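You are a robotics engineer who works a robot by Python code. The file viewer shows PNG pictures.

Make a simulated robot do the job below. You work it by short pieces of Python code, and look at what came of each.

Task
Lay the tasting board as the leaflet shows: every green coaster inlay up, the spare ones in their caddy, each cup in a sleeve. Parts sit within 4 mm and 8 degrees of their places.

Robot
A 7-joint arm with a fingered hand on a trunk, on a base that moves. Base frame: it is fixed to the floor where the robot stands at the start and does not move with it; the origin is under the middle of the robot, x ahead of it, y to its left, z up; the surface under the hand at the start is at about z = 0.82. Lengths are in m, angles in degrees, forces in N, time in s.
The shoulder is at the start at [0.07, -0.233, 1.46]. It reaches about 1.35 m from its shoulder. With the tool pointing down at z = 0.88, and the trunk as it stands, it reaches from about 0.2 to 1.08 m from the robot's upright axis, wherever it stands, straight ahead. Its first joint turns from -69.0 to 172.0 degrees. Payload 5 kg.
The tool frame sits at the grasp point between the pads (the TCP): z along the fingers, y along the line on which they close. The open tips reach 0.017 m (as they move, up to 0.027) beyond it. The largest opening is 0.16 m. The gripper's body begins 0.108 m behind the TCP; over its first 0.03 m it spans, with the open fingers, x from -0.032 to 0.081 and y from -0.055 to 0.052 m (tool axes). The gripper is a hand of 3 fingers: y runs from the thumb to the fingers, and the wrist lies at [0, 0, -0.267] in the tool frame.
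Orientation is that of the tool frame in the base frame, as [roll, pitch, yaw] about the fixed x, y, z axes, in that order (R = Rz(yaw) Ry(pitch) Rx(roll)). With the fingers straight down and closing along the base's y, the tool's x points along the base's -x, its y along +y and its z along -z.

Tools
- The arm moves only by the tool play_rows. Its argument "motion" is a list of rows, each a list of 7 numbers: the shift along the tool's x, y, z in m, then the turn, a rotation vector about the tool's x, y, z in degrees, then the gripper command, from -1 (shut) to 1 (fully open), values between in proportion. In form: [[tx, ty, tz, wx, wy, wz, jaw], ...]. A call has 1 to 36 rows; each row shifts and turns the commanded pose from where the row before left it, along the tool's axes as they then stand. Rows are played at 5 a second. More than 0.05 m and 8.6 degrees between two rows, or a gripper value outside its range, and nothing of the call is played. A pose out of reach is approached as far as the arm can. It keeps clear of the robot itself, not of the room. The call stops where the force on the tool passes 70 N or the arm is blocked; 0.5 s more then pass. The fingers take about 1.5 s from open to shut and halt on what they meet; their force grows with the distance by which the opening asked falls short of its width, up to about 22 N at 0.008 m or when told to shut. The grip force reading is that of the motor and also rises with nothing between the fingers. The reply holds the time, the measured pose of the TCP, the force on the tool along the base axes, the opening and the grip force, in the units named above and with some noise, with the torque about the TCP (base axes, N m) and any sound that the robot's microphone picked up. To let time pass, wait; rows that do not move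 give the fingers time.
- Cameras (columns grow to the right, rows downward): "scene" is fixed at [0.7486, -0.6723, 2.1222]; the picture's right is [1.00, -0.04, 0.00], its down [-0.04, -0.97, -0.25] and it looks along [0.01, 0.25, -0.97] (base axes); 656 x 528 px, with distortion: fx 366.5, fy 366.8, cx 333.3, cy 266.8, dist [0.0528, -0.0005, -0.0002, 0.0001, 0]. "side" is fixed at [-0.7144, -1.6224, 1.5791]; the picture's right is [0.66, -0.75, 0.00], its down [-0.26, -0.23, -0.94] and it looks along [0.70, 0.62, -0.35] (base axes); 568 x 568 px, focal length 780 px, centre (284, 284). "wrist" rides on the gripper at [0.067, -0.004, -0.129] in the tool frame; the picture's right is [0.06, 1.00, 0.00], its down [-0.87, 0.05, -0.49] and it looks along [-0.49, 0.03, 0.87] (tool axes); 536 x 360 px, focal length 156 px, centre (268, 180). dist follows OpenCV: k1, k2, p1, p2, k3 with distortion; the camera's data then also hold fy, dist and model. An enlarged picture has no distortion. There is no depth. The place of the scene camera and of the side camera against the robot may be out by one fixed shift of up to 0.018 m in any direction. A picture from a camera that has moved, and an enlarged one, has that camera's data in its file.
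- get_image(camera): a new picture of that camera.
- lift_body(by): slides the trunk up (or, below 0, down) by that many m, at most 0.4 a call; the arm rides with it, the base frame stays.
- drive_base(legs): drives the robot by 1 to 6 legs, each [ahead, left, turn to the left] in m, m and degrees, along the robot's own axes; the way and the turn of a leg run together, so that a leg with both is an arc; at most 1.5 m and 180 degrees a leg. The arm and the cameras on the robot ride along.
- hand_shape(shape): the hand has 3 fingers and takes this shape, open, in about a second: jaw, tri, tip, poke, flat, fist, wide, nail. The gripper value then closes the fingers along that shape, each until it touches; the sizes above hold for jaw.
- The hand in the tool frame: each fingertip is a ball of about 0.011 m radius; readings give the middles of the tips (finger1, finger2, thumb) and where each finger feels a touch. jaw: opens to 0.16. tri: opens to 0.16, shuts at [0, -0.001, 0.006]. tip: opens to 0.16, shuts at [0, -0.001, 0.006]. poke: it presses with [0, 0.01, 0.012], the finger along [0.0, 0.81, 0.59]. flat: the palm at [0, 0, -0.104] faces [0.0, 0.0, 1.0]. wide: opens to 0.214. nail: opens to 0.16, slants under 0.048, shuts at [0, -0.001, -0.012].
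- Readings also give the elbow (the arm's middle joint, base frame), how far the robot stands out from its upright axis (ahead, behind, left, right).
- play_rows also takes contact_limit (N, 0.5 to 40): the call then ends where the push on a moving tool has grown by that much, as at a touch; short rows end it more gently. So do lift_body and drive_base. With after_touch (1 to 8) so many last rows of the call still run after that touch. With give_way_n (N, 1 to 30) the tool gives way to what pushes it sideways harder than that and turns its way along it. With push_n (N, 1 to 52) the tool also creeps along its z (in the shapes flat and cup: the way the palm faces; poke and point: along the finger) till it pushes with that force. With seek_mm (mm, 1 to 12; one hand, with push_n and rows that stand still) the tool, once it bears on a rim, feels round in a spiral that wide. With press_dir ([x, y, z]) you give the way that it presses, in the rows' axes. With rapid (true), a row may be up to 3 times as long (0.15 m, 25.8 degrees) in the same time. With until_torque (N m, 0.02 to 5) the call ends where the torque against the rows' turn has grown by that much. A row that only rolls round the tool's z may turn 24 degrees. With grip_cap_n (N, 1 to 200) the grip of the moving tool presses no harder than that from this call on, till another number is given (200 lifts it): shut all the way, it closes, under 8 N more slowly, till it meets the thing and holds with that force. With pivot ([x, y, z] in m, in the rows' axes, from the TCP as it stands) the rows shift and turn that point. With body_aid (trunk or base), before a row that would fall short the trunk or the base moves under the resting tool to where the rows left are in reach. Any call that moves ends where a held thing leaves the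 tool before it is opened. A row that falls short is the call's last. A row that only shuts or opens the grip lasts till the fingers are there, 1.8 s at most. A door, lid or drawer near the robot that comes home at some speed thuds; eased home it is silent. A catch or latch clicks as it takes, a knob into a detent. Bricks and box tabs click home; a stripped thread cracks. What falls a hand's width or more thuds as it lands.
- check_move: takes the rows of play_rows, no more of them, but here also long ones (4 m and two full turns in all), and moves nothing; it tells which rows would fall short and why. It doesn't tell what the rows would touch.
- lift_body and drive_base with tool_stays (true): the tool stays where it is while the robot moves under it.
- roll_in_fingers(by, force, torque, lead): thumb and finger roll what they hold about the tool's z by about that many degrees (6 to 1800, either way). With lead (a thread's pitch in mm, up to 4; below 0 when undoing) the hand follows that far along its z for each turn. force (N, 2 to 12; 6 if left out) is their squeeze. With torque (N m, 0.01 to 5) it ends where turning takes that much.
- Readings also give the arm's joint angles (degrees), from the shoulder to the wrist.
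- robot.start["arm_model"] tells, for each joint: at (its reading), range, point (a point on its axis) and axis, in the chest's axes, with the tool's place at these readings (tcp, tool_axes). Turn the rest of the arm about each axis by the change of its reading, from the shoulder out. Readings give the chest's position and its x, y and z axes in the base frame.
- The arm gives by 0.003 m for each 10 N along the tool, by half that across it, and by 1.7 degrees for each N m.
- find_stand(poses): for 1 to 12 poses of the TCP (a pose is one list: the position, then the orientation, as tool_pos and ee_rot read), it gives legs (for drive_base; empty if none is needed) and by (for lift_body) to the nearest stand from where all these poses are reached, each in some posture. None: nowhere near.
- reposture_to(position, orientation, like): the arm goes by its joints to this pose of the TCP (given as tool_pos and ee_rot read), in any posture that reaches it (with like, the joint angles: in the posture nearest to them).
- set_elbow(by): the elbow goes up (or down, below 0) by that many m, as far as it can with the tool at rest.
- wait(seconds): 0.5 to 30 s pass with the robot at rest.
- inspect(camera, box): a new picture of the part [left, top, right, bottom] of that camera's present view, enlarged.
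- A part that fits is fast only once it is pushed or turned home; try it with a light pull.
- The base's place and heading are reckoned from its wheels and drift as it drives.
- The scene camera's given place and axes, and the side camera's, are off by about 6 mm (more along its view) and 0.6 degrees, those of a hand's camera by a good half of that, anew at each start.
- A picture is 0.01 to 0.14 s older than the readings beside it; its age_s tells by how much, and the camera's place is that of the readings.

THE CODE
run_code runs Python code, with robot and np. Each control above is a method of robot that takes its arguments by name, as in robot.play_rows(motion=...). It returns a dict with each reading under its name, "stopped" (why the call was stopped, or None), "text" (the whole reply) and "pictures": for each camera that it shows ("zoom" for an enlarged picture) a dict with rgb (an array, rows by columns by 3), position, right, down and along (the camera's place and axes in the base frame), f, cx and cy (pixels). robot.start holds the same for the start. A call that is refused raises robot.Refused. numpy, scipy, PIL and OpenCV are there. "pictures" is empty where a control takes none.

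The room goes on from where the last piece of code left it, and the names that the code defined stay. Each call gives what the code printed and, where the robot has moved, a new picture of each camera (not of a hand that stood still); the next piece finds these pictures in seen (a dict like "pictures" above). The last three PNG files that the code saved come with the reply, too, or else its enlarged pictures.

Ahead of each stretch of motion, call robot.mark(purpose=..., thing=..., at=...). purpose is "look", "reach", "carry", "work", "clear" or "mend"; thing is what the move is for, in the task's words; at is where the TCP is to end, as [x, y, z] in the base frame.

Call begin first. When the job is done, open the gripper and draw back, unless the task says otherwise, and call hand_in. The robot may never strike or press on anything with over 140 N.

Request:
begin()

```text
The code runs in /workdir/runs/start0.
time_s: 0.0
tool_pos: [0.7962, 0.0806, 1.0568]
ee_rot: [180.0, -0.1, 180.0]
contact_force: [-1.1, 0.0, 0.1]
torque: [-0.01, 0.02, -0.03]
grip_width: 0.1596
finger_force: 0.1
shape: jaw
fingertips: [[0.0149, 0.0892, 0.0064], [-0.0149, 0.0902, 0.0064], [-0.0002, -0.0922, 0.0051]]
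joint angles: [103.5, 8.3, -116.0, 87.9, -66.5, 13.9, 79.4]
elbow: [0.6188, -0.2812, 1.5764]
trunk travel left (down, up): [-0.85, 0.09]
robot x, y, heading: [-0.0014, -0.0024, 0.1]
stands out: [0.849, 0.28, 0.28, 0.372]
chest position: [0.0081, -0.0033, 1.4591]
chest axes: [[1.0, 0.0, -0.0054], [0.0, 1.0, 0.0018], [0.0054, -0.0018, 1.0]]
at 0 s; pictures: scene, wrist, side
```

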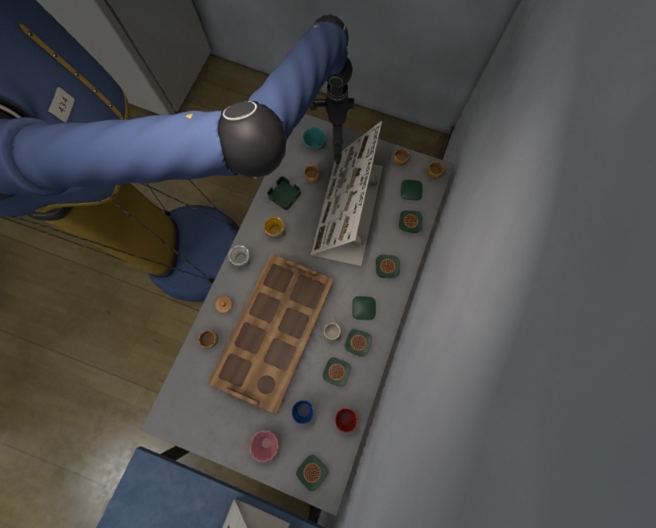

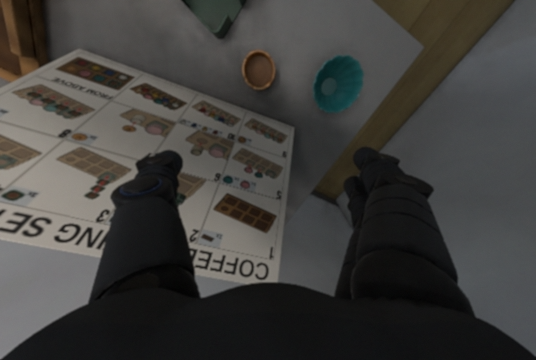

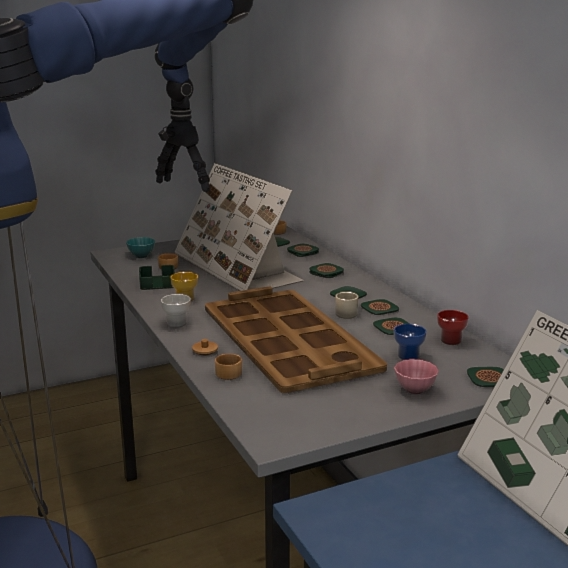

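```python
from PIL import Image
import cv2, json
print(robot.start.keys())
print(robot.start['arm_model'])
def save(r,name,cam='zoom'):
    p=r['pictures'][cam]
    Image.fromarray(p['rgb']).save(name)
    return p
r=robot.inspect(camera='side',box=[170,155,300,295]); p=save(r,'leaf_side.png'); print({k:v for k,v in p.items() if k!='rgb'},p['rgb'].shape)
r=robot.inspect(camera='wrist',box=[0,30,310,290]); p=save(r,'leaf_wrist.png'); print({k:v for k,v in p.items() if k!='rgb'},p['rgb'].shape)
r=robot.inspect(camera='scene',box=[180,100,470,510]); p=save(r,'table.png'); print({k:v for k,v in p.items() if k!='rgb'},p['rgb'].shape)
```

```text
dict_keys(['stopped', 'text', 'time_s', 'tool_pos', 'ee_rot', 'contact_force', 'torque', 'grip_width', 'finger_force', 'shape', 'fingertips', 'joint angles', 'elbow', 'trunk travel left (down, up)', 'robot x, y, heading', 'stands out', 'chest position', 'chest axes', 'pictures', 'arm_model'])
{'at': [103.46, 8.34, -115.97, 87.86, -66.53, 13.92, 79.42], 'range': [[-66.0, 170.0], [-23.0, 147.0], [-147.0, 147.0], [2.0, 144.0], [-84.0, 84.0], [-115.0, 115.0], [-172.0, 172.0]], 'point': [[0.0622, -0.1427, 0.0011], [0.0622, -0.2306, 0.0013], [0.2241, -0.255, 0.041], [0.6106, -0.2783, 0.1187], [0.7595, 0.0894, -0.036], [0.7827, 0.085, -0.1272], [0.7832, 0.0848, -0.1822]], 'axis': [[0.0, -1.0, 0.0018], [0.2379, -0.0017, -0.9713], [0.961, -0.1446, 0.2357], [-0.1522, 0.4349, 0.8875], [0.9517, -0.1777, 0.2503], [0.1839, 0.983, -0.0013], [0.0095, -0.0032, -0.9999]], 'slides': [False, False, False, False, False, False, False], 'tcp': [0.7852, 0.0841, -0.3939], 'tool_axes': [[-1.0, 0.0002, -0.0095], [0.0002, 1.0, -0.0032], [0.0095, -0.0032, -0.9999]]}
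{'position': array([-0.7144, -1.6224,  1.5791]), 'right': array([ 0.6614, -0.75  ,  0.    ]), 'down': array([-0.2627, -0.2317, -0.9366]), 'along': array([ 0.7025,  0.6195, -0.3503]), 'f': 3165.7, 'cx': 482.8, 'cy': 523.4, 'age_s': 0.068} (568, 568, 3)
{'position': array([0.7306, 0.076 , 1.1854]), 'right': array([-0.0624,  0.9981,  0.0015]), 'down': array([0.8699, 0.0537, 0.4903]), 'along': array([ 0.4892,  0.0319, -0.8716]), 'f': 216.6, 'cx': 371.1, 'cy': 207.7, 'age_s': 0.023} (360, 536, 3)
{'position': array([ 0.7486, -0.6723,  2.1222]), 'right': array([ 0.9993, -0.0376,  0.    ]), 'down': array([-0.0365, -0.9676, -0.2497]), 'along': array([ 0.0094,  0.2496, -0.9683]), 'f': 480.0, 'cx': 338.5, 'cy': 215.8, 'age_s': 0.039} (527, 656, 3)
at 0 s; pictures: leaf_side.png, leaf_wrist.png, table.png
```

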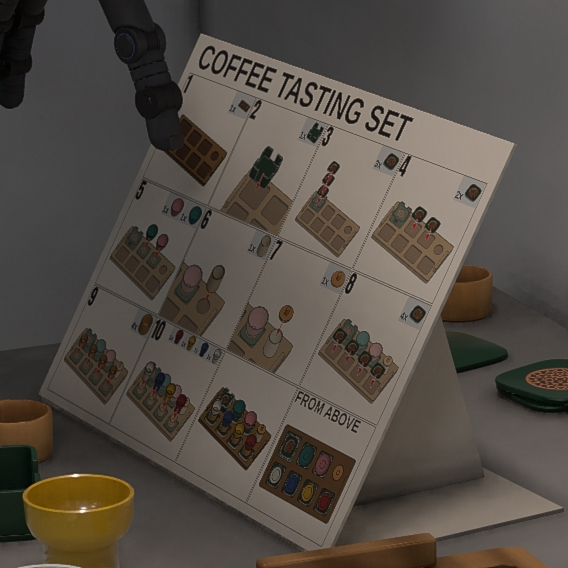

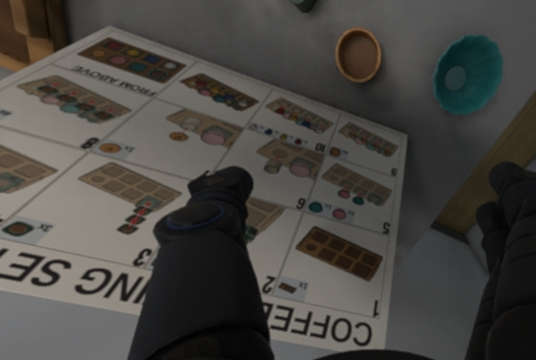

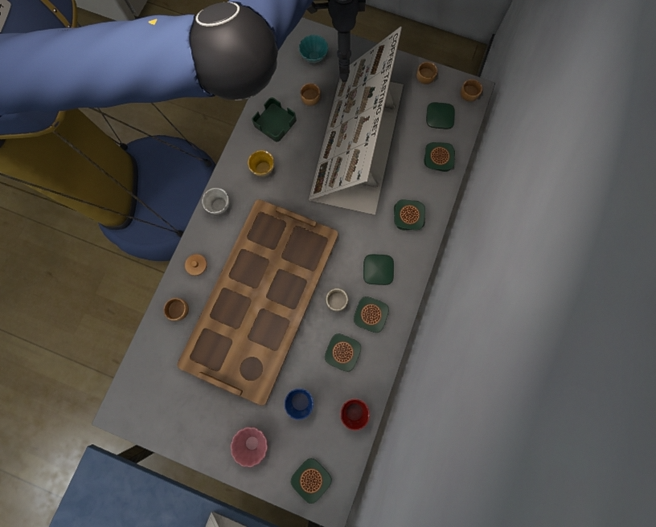

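```python
def zoom(cam,box,name=None,scale=1):
    r=robot.inspect(camera=cam,box=box); p=r['pictures']['zoom']
    if name:
        im=Image.fromarray(p['rgb'])
        if scale!=1: im=im.resize((int(im.width*scale),int(im.height*scale)),Image.LANCZOS)
        im.save(name)
    return p
pa=zoom('side',[195,165,260,230],'a.png',1.8)
pb=zoom('side',[235,175,300,240],'b.png',1.8)
pc=zoom('side',[172,200,252,280],'c.png',1.8)
print(pa['f'],pc['f'])
```

```text
6818.5 5540.0
at 0 s; pictures: a.png, b.png, c.png
```

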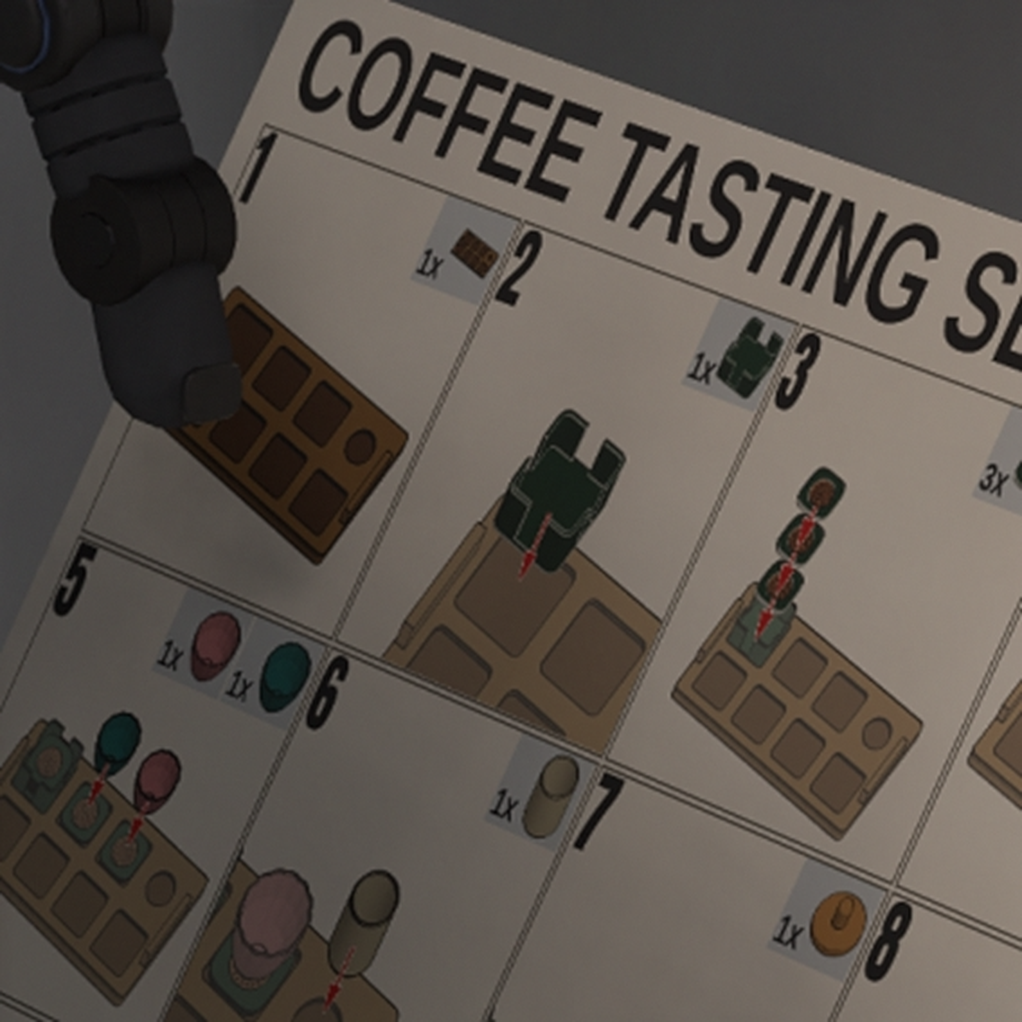

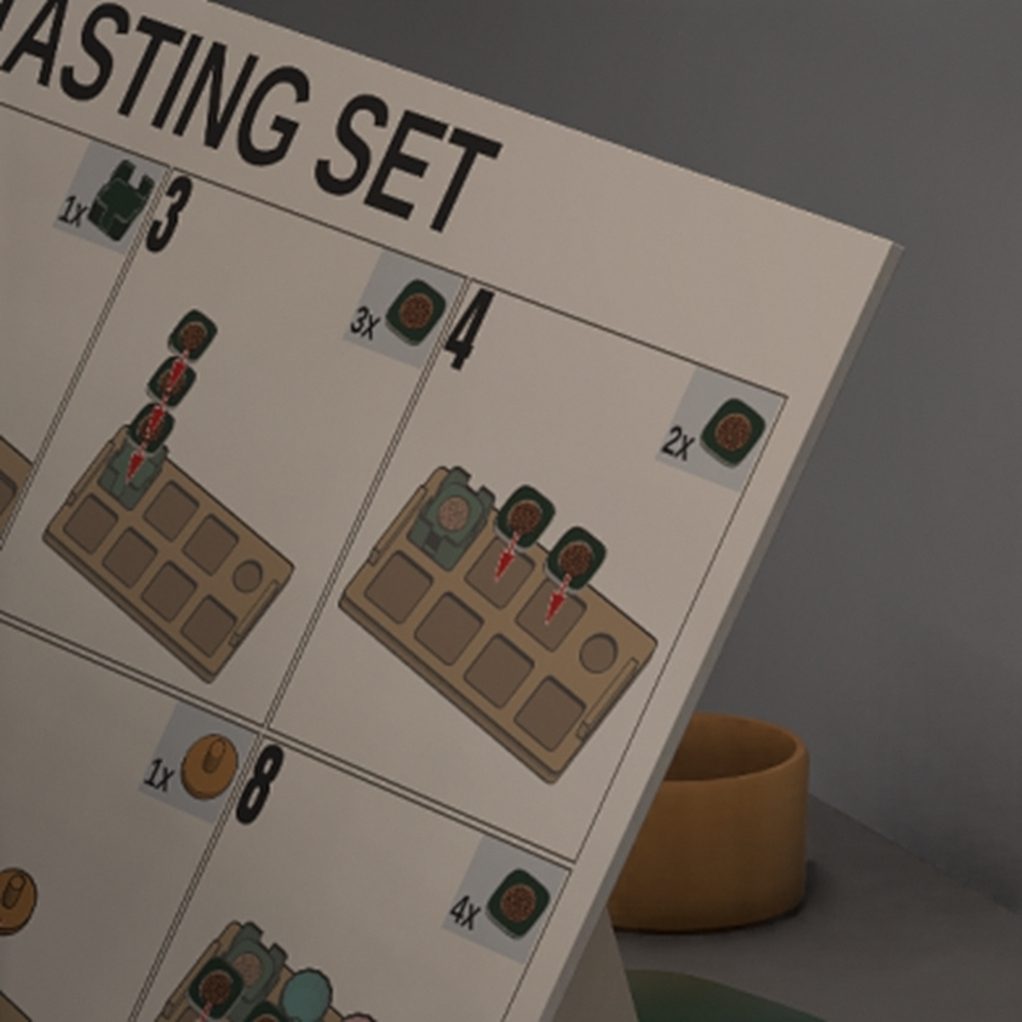

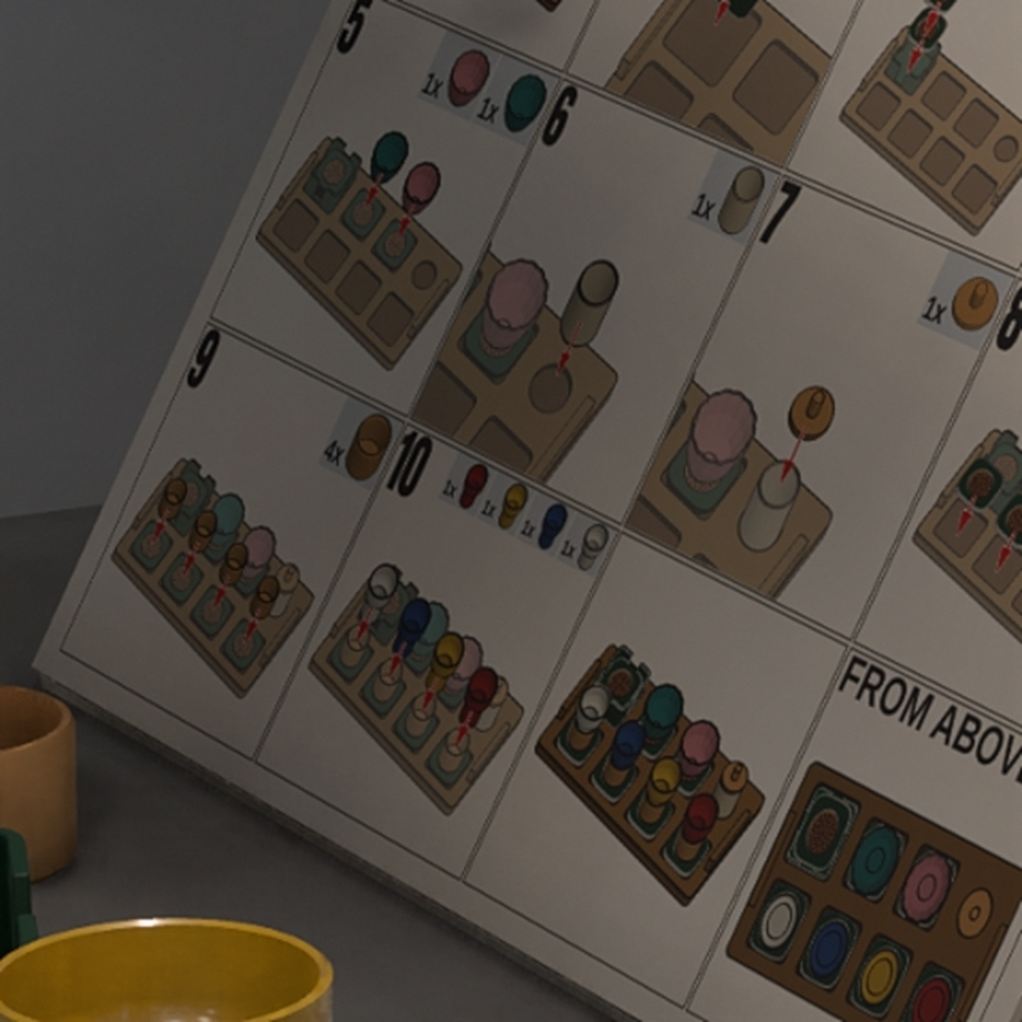

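```python
pd=zoom('side',[205,215,280,290],'c.png',1.8)
pe=zoom('side',[225,255,260,290],'b.png',1.8)
pf=zoom('side',[212,180,242,215],'a.png',1.8)
```

```text
at 0 s; pictures: c.png, b.png, a.png
```

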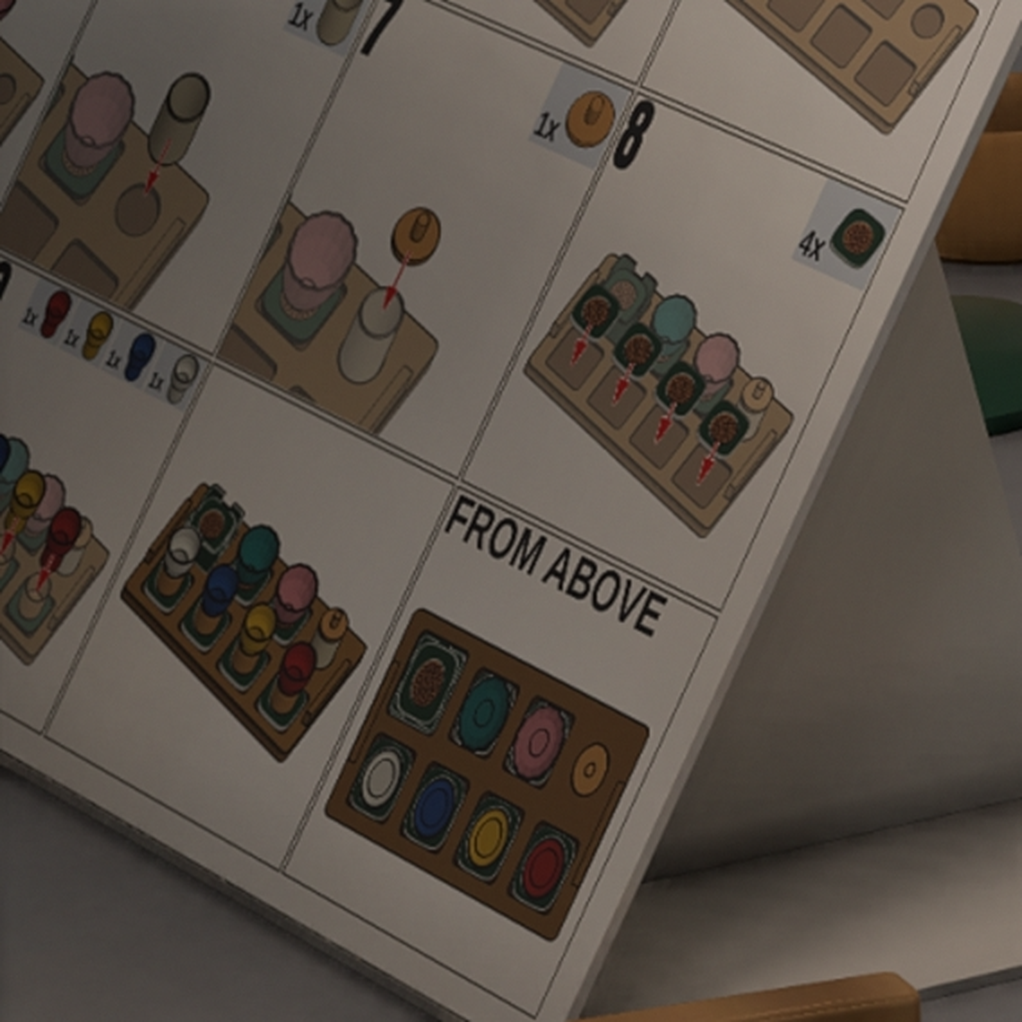

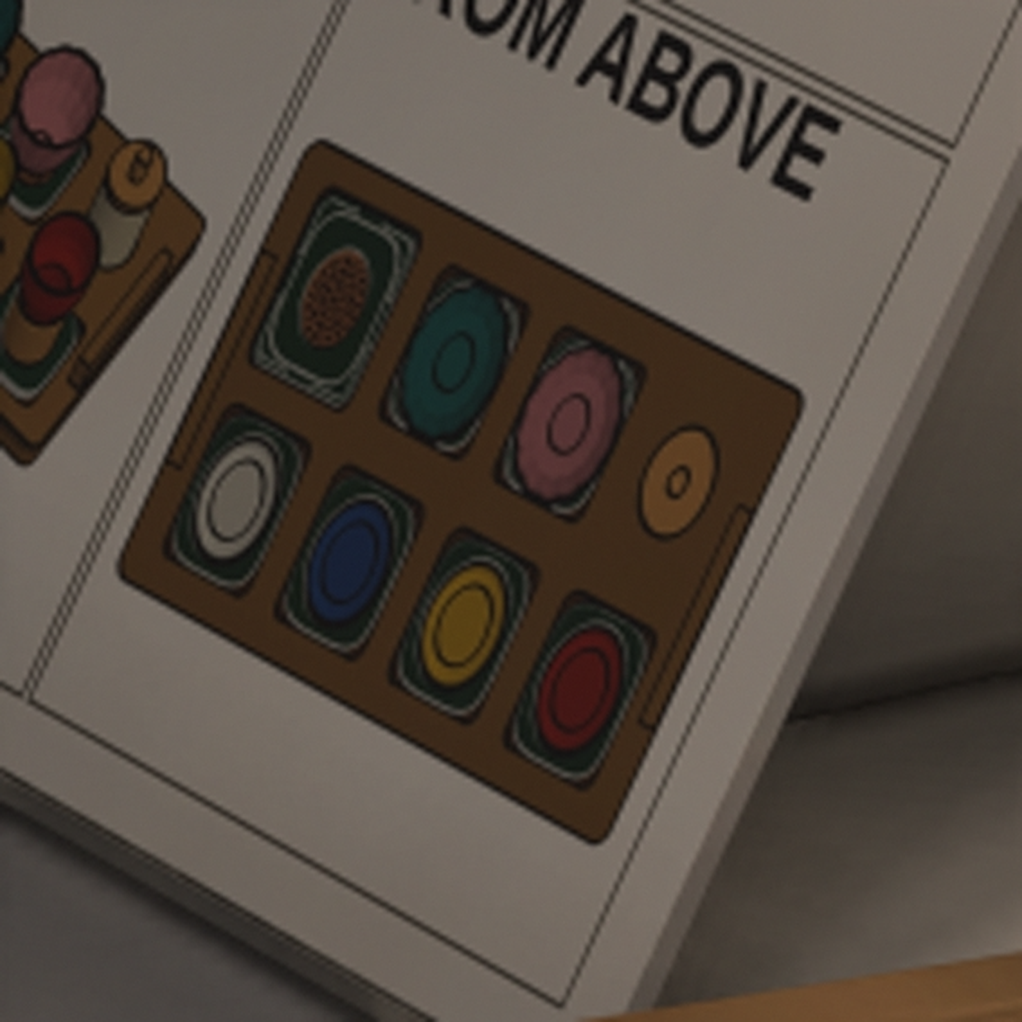

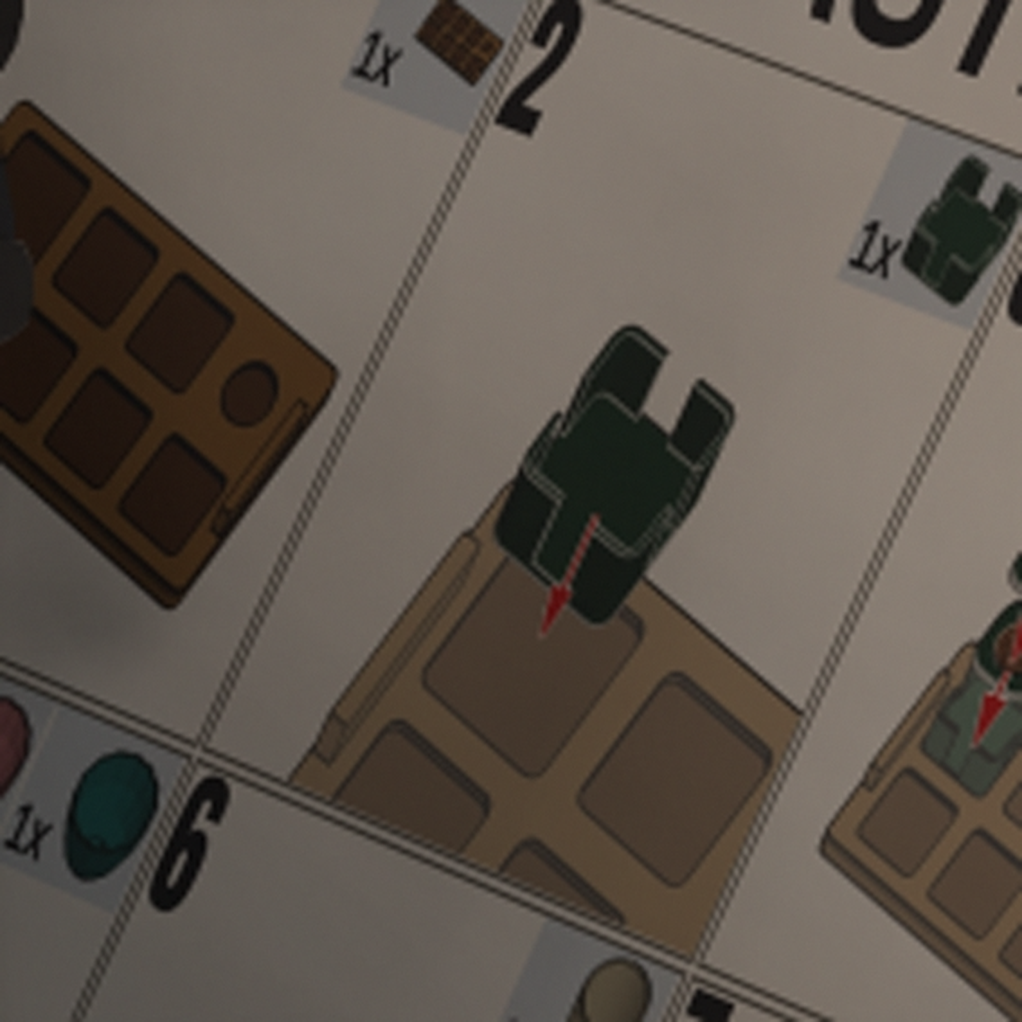

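```python
p1=zoom('scene',[350,130,460,240],'a.png',1.6)
p2=zoom('scene',[300,245,420,395],'b.png',1.6)
p3=zoom('scene',[215,115,345,275],'c.png',1.6)
```

```text
at 0 s; pictures: a.png, b.png, c.png
```

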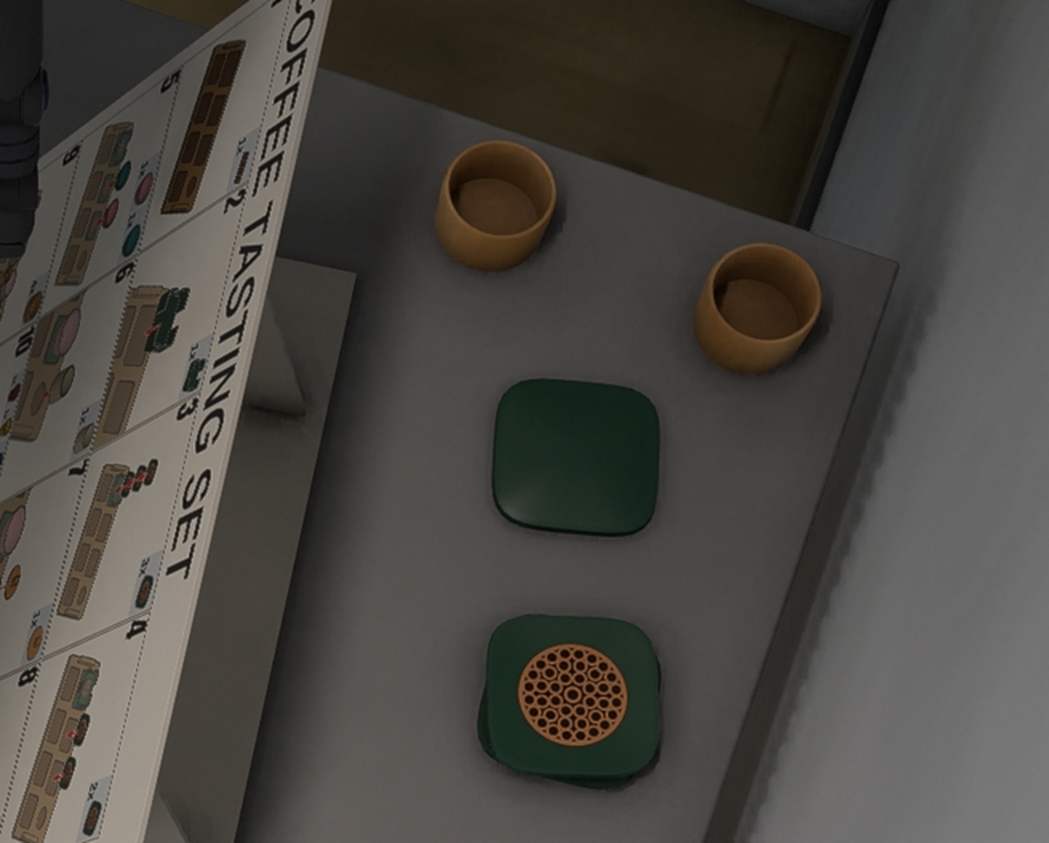

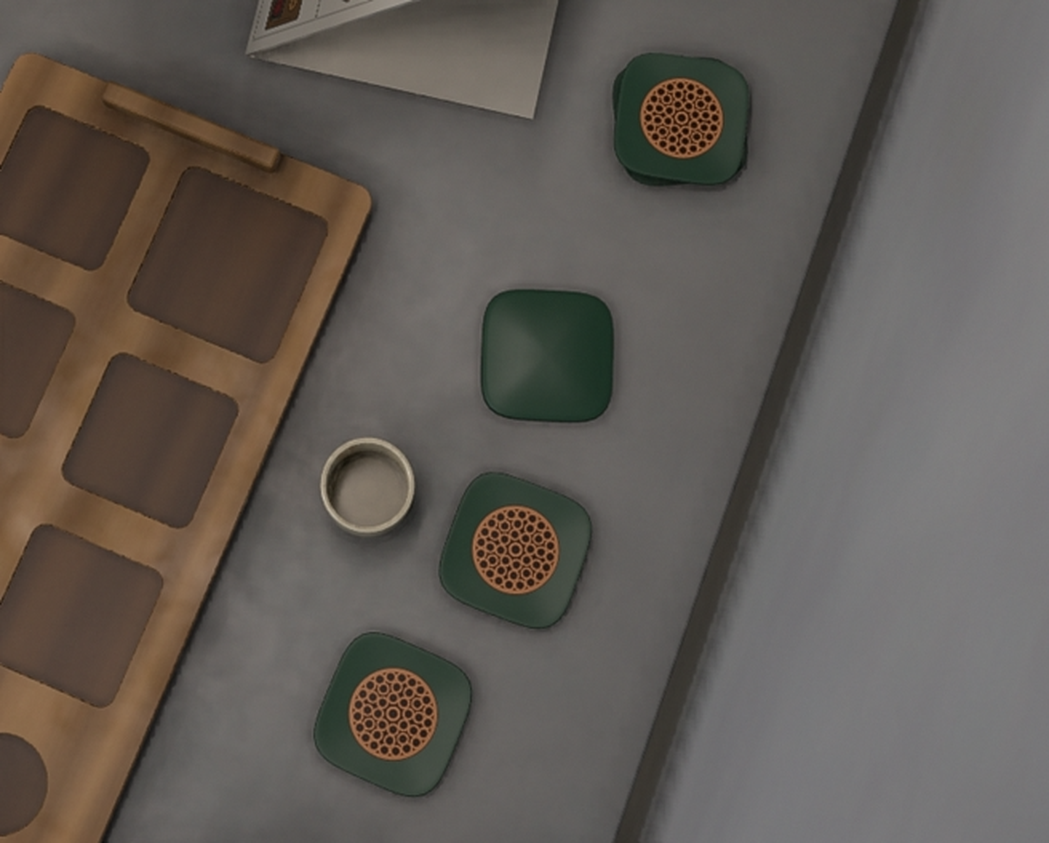

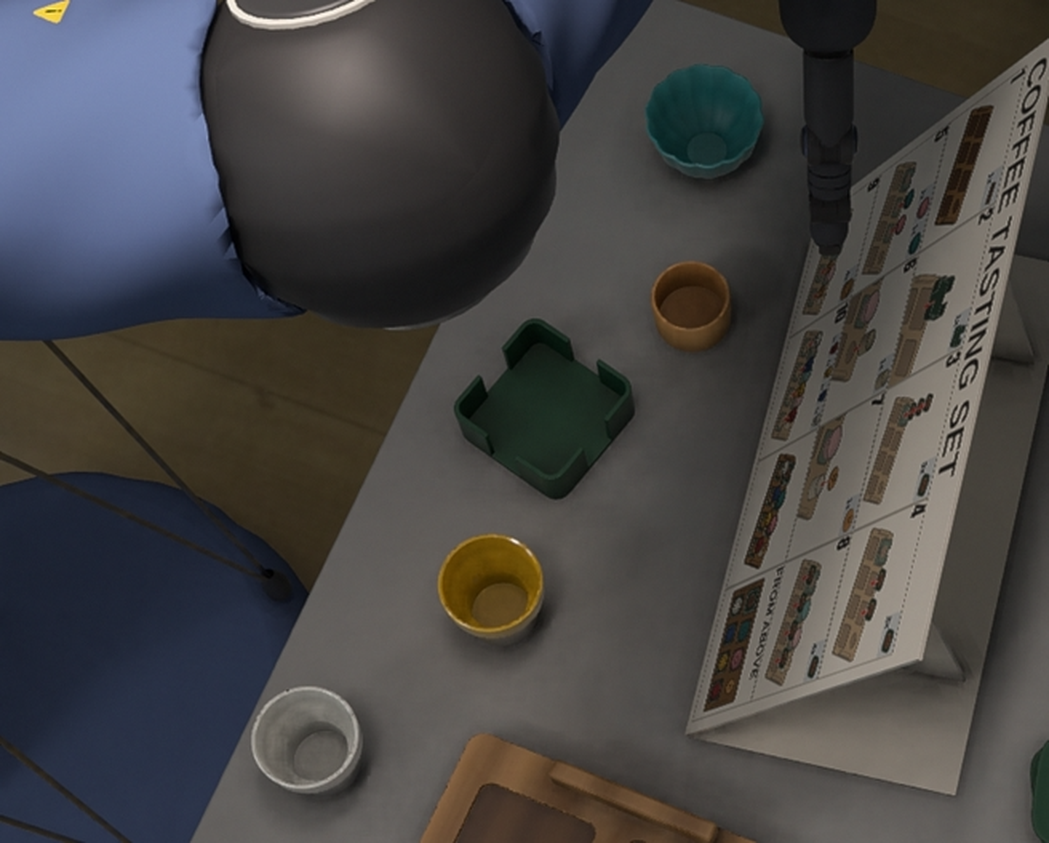

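```python
s1=zoom('side',[115,225,225,335],'a.png',1.8)
s2=zoom('side',[265,210,385,330],'b.png',1.8)
s3=zoom('side',[355,285,510,400],'c.png',1.8)
```

```text
at 0 s; pictures: a.png, b.png, c.png
```

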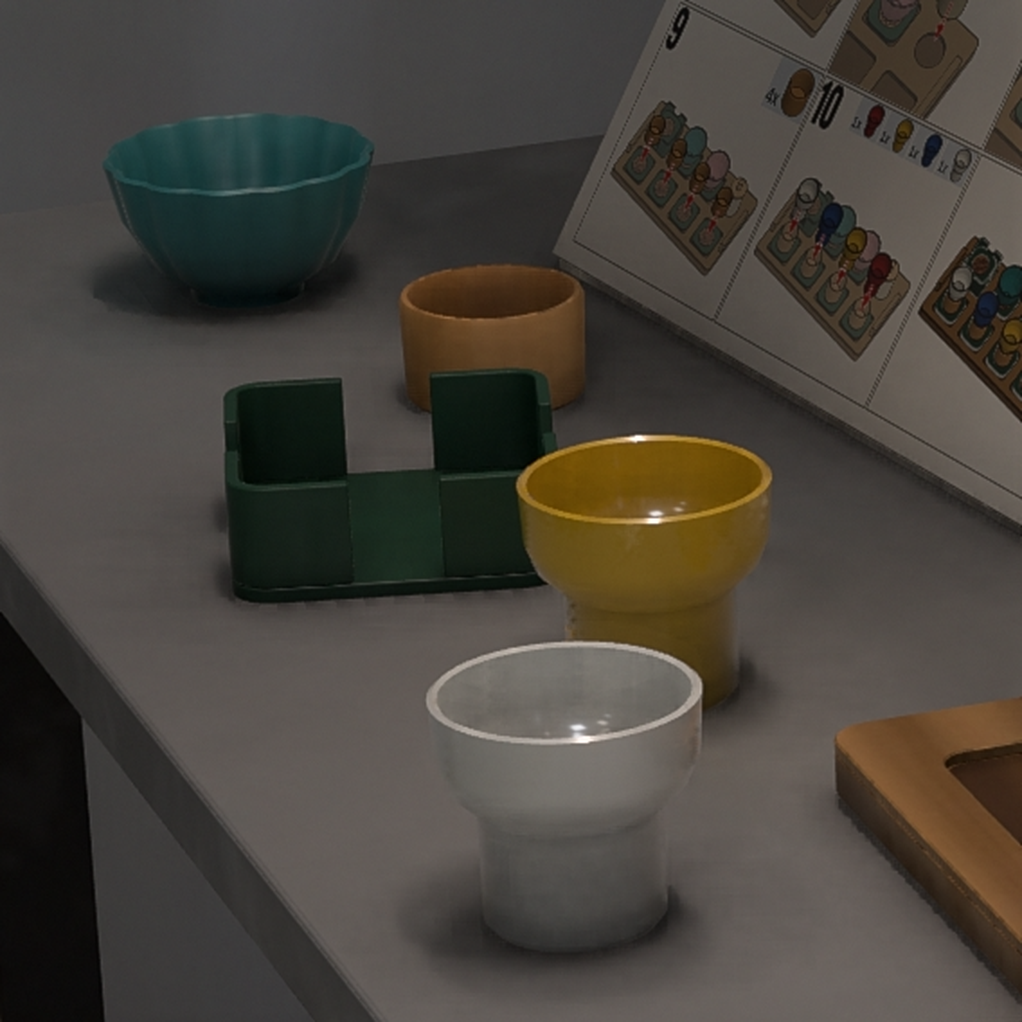

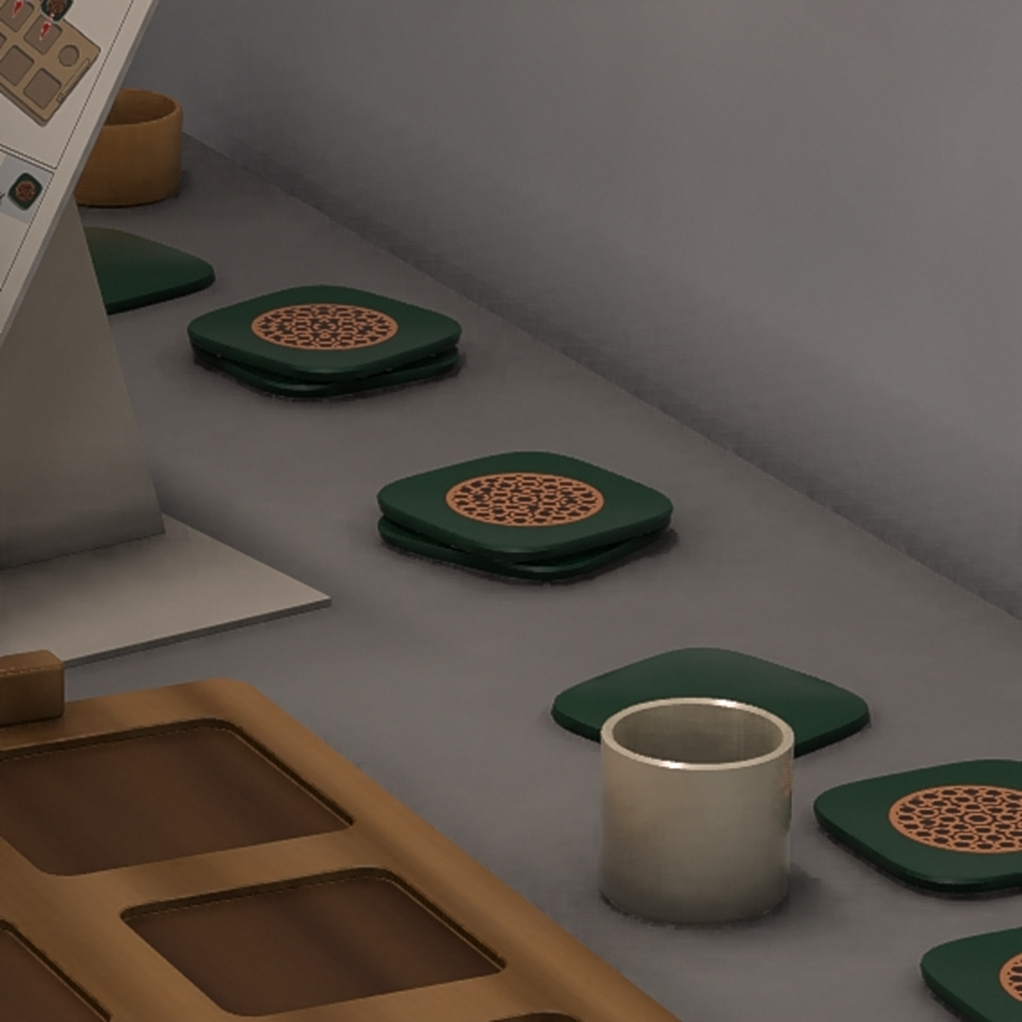

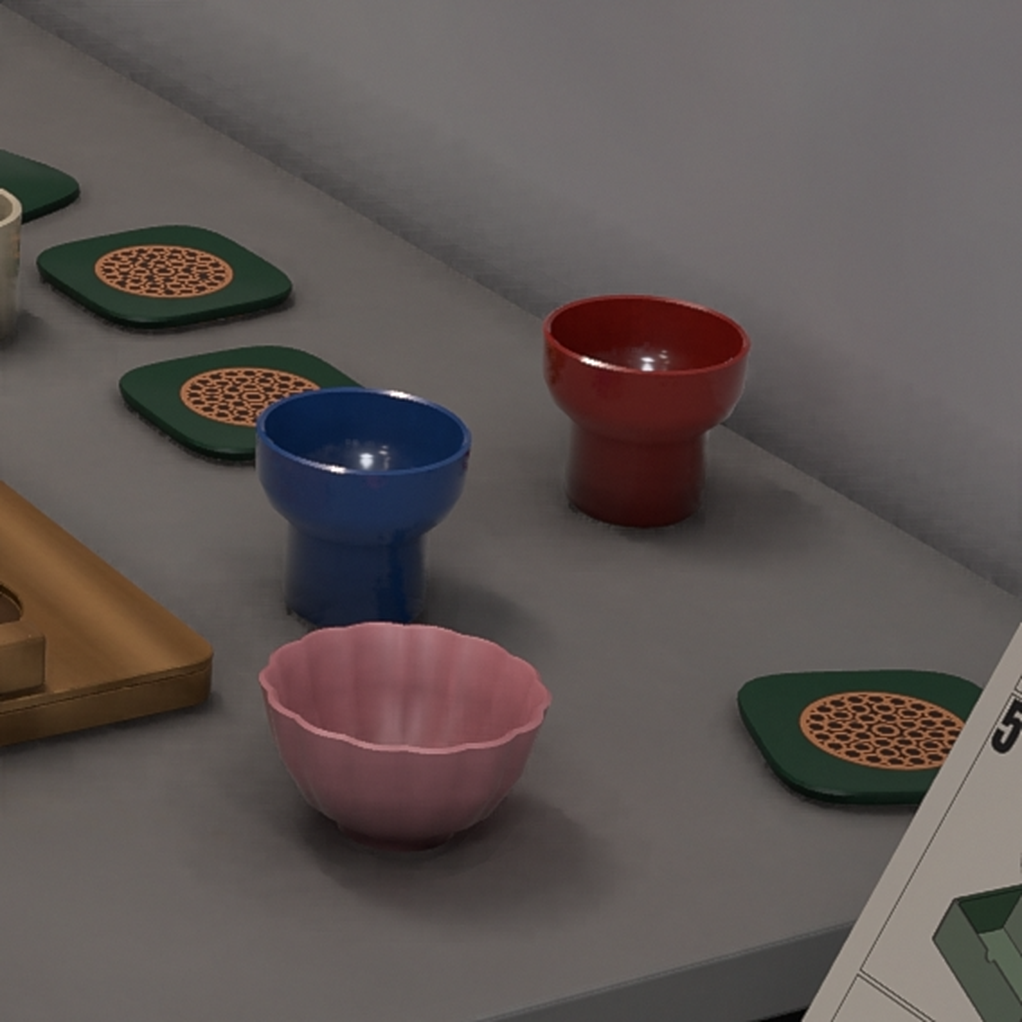

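```python
p4=zoom('scene',[185,240,345,420],'a.png',1.9)
p5=zoom('scene',[235,385,375,500],'b.png',1.6)
s4=zoom('side',[180,275,395,400],'c.png',2.2)
```

```text
at 0 s; pictures: a.png, b.png, c.png
```

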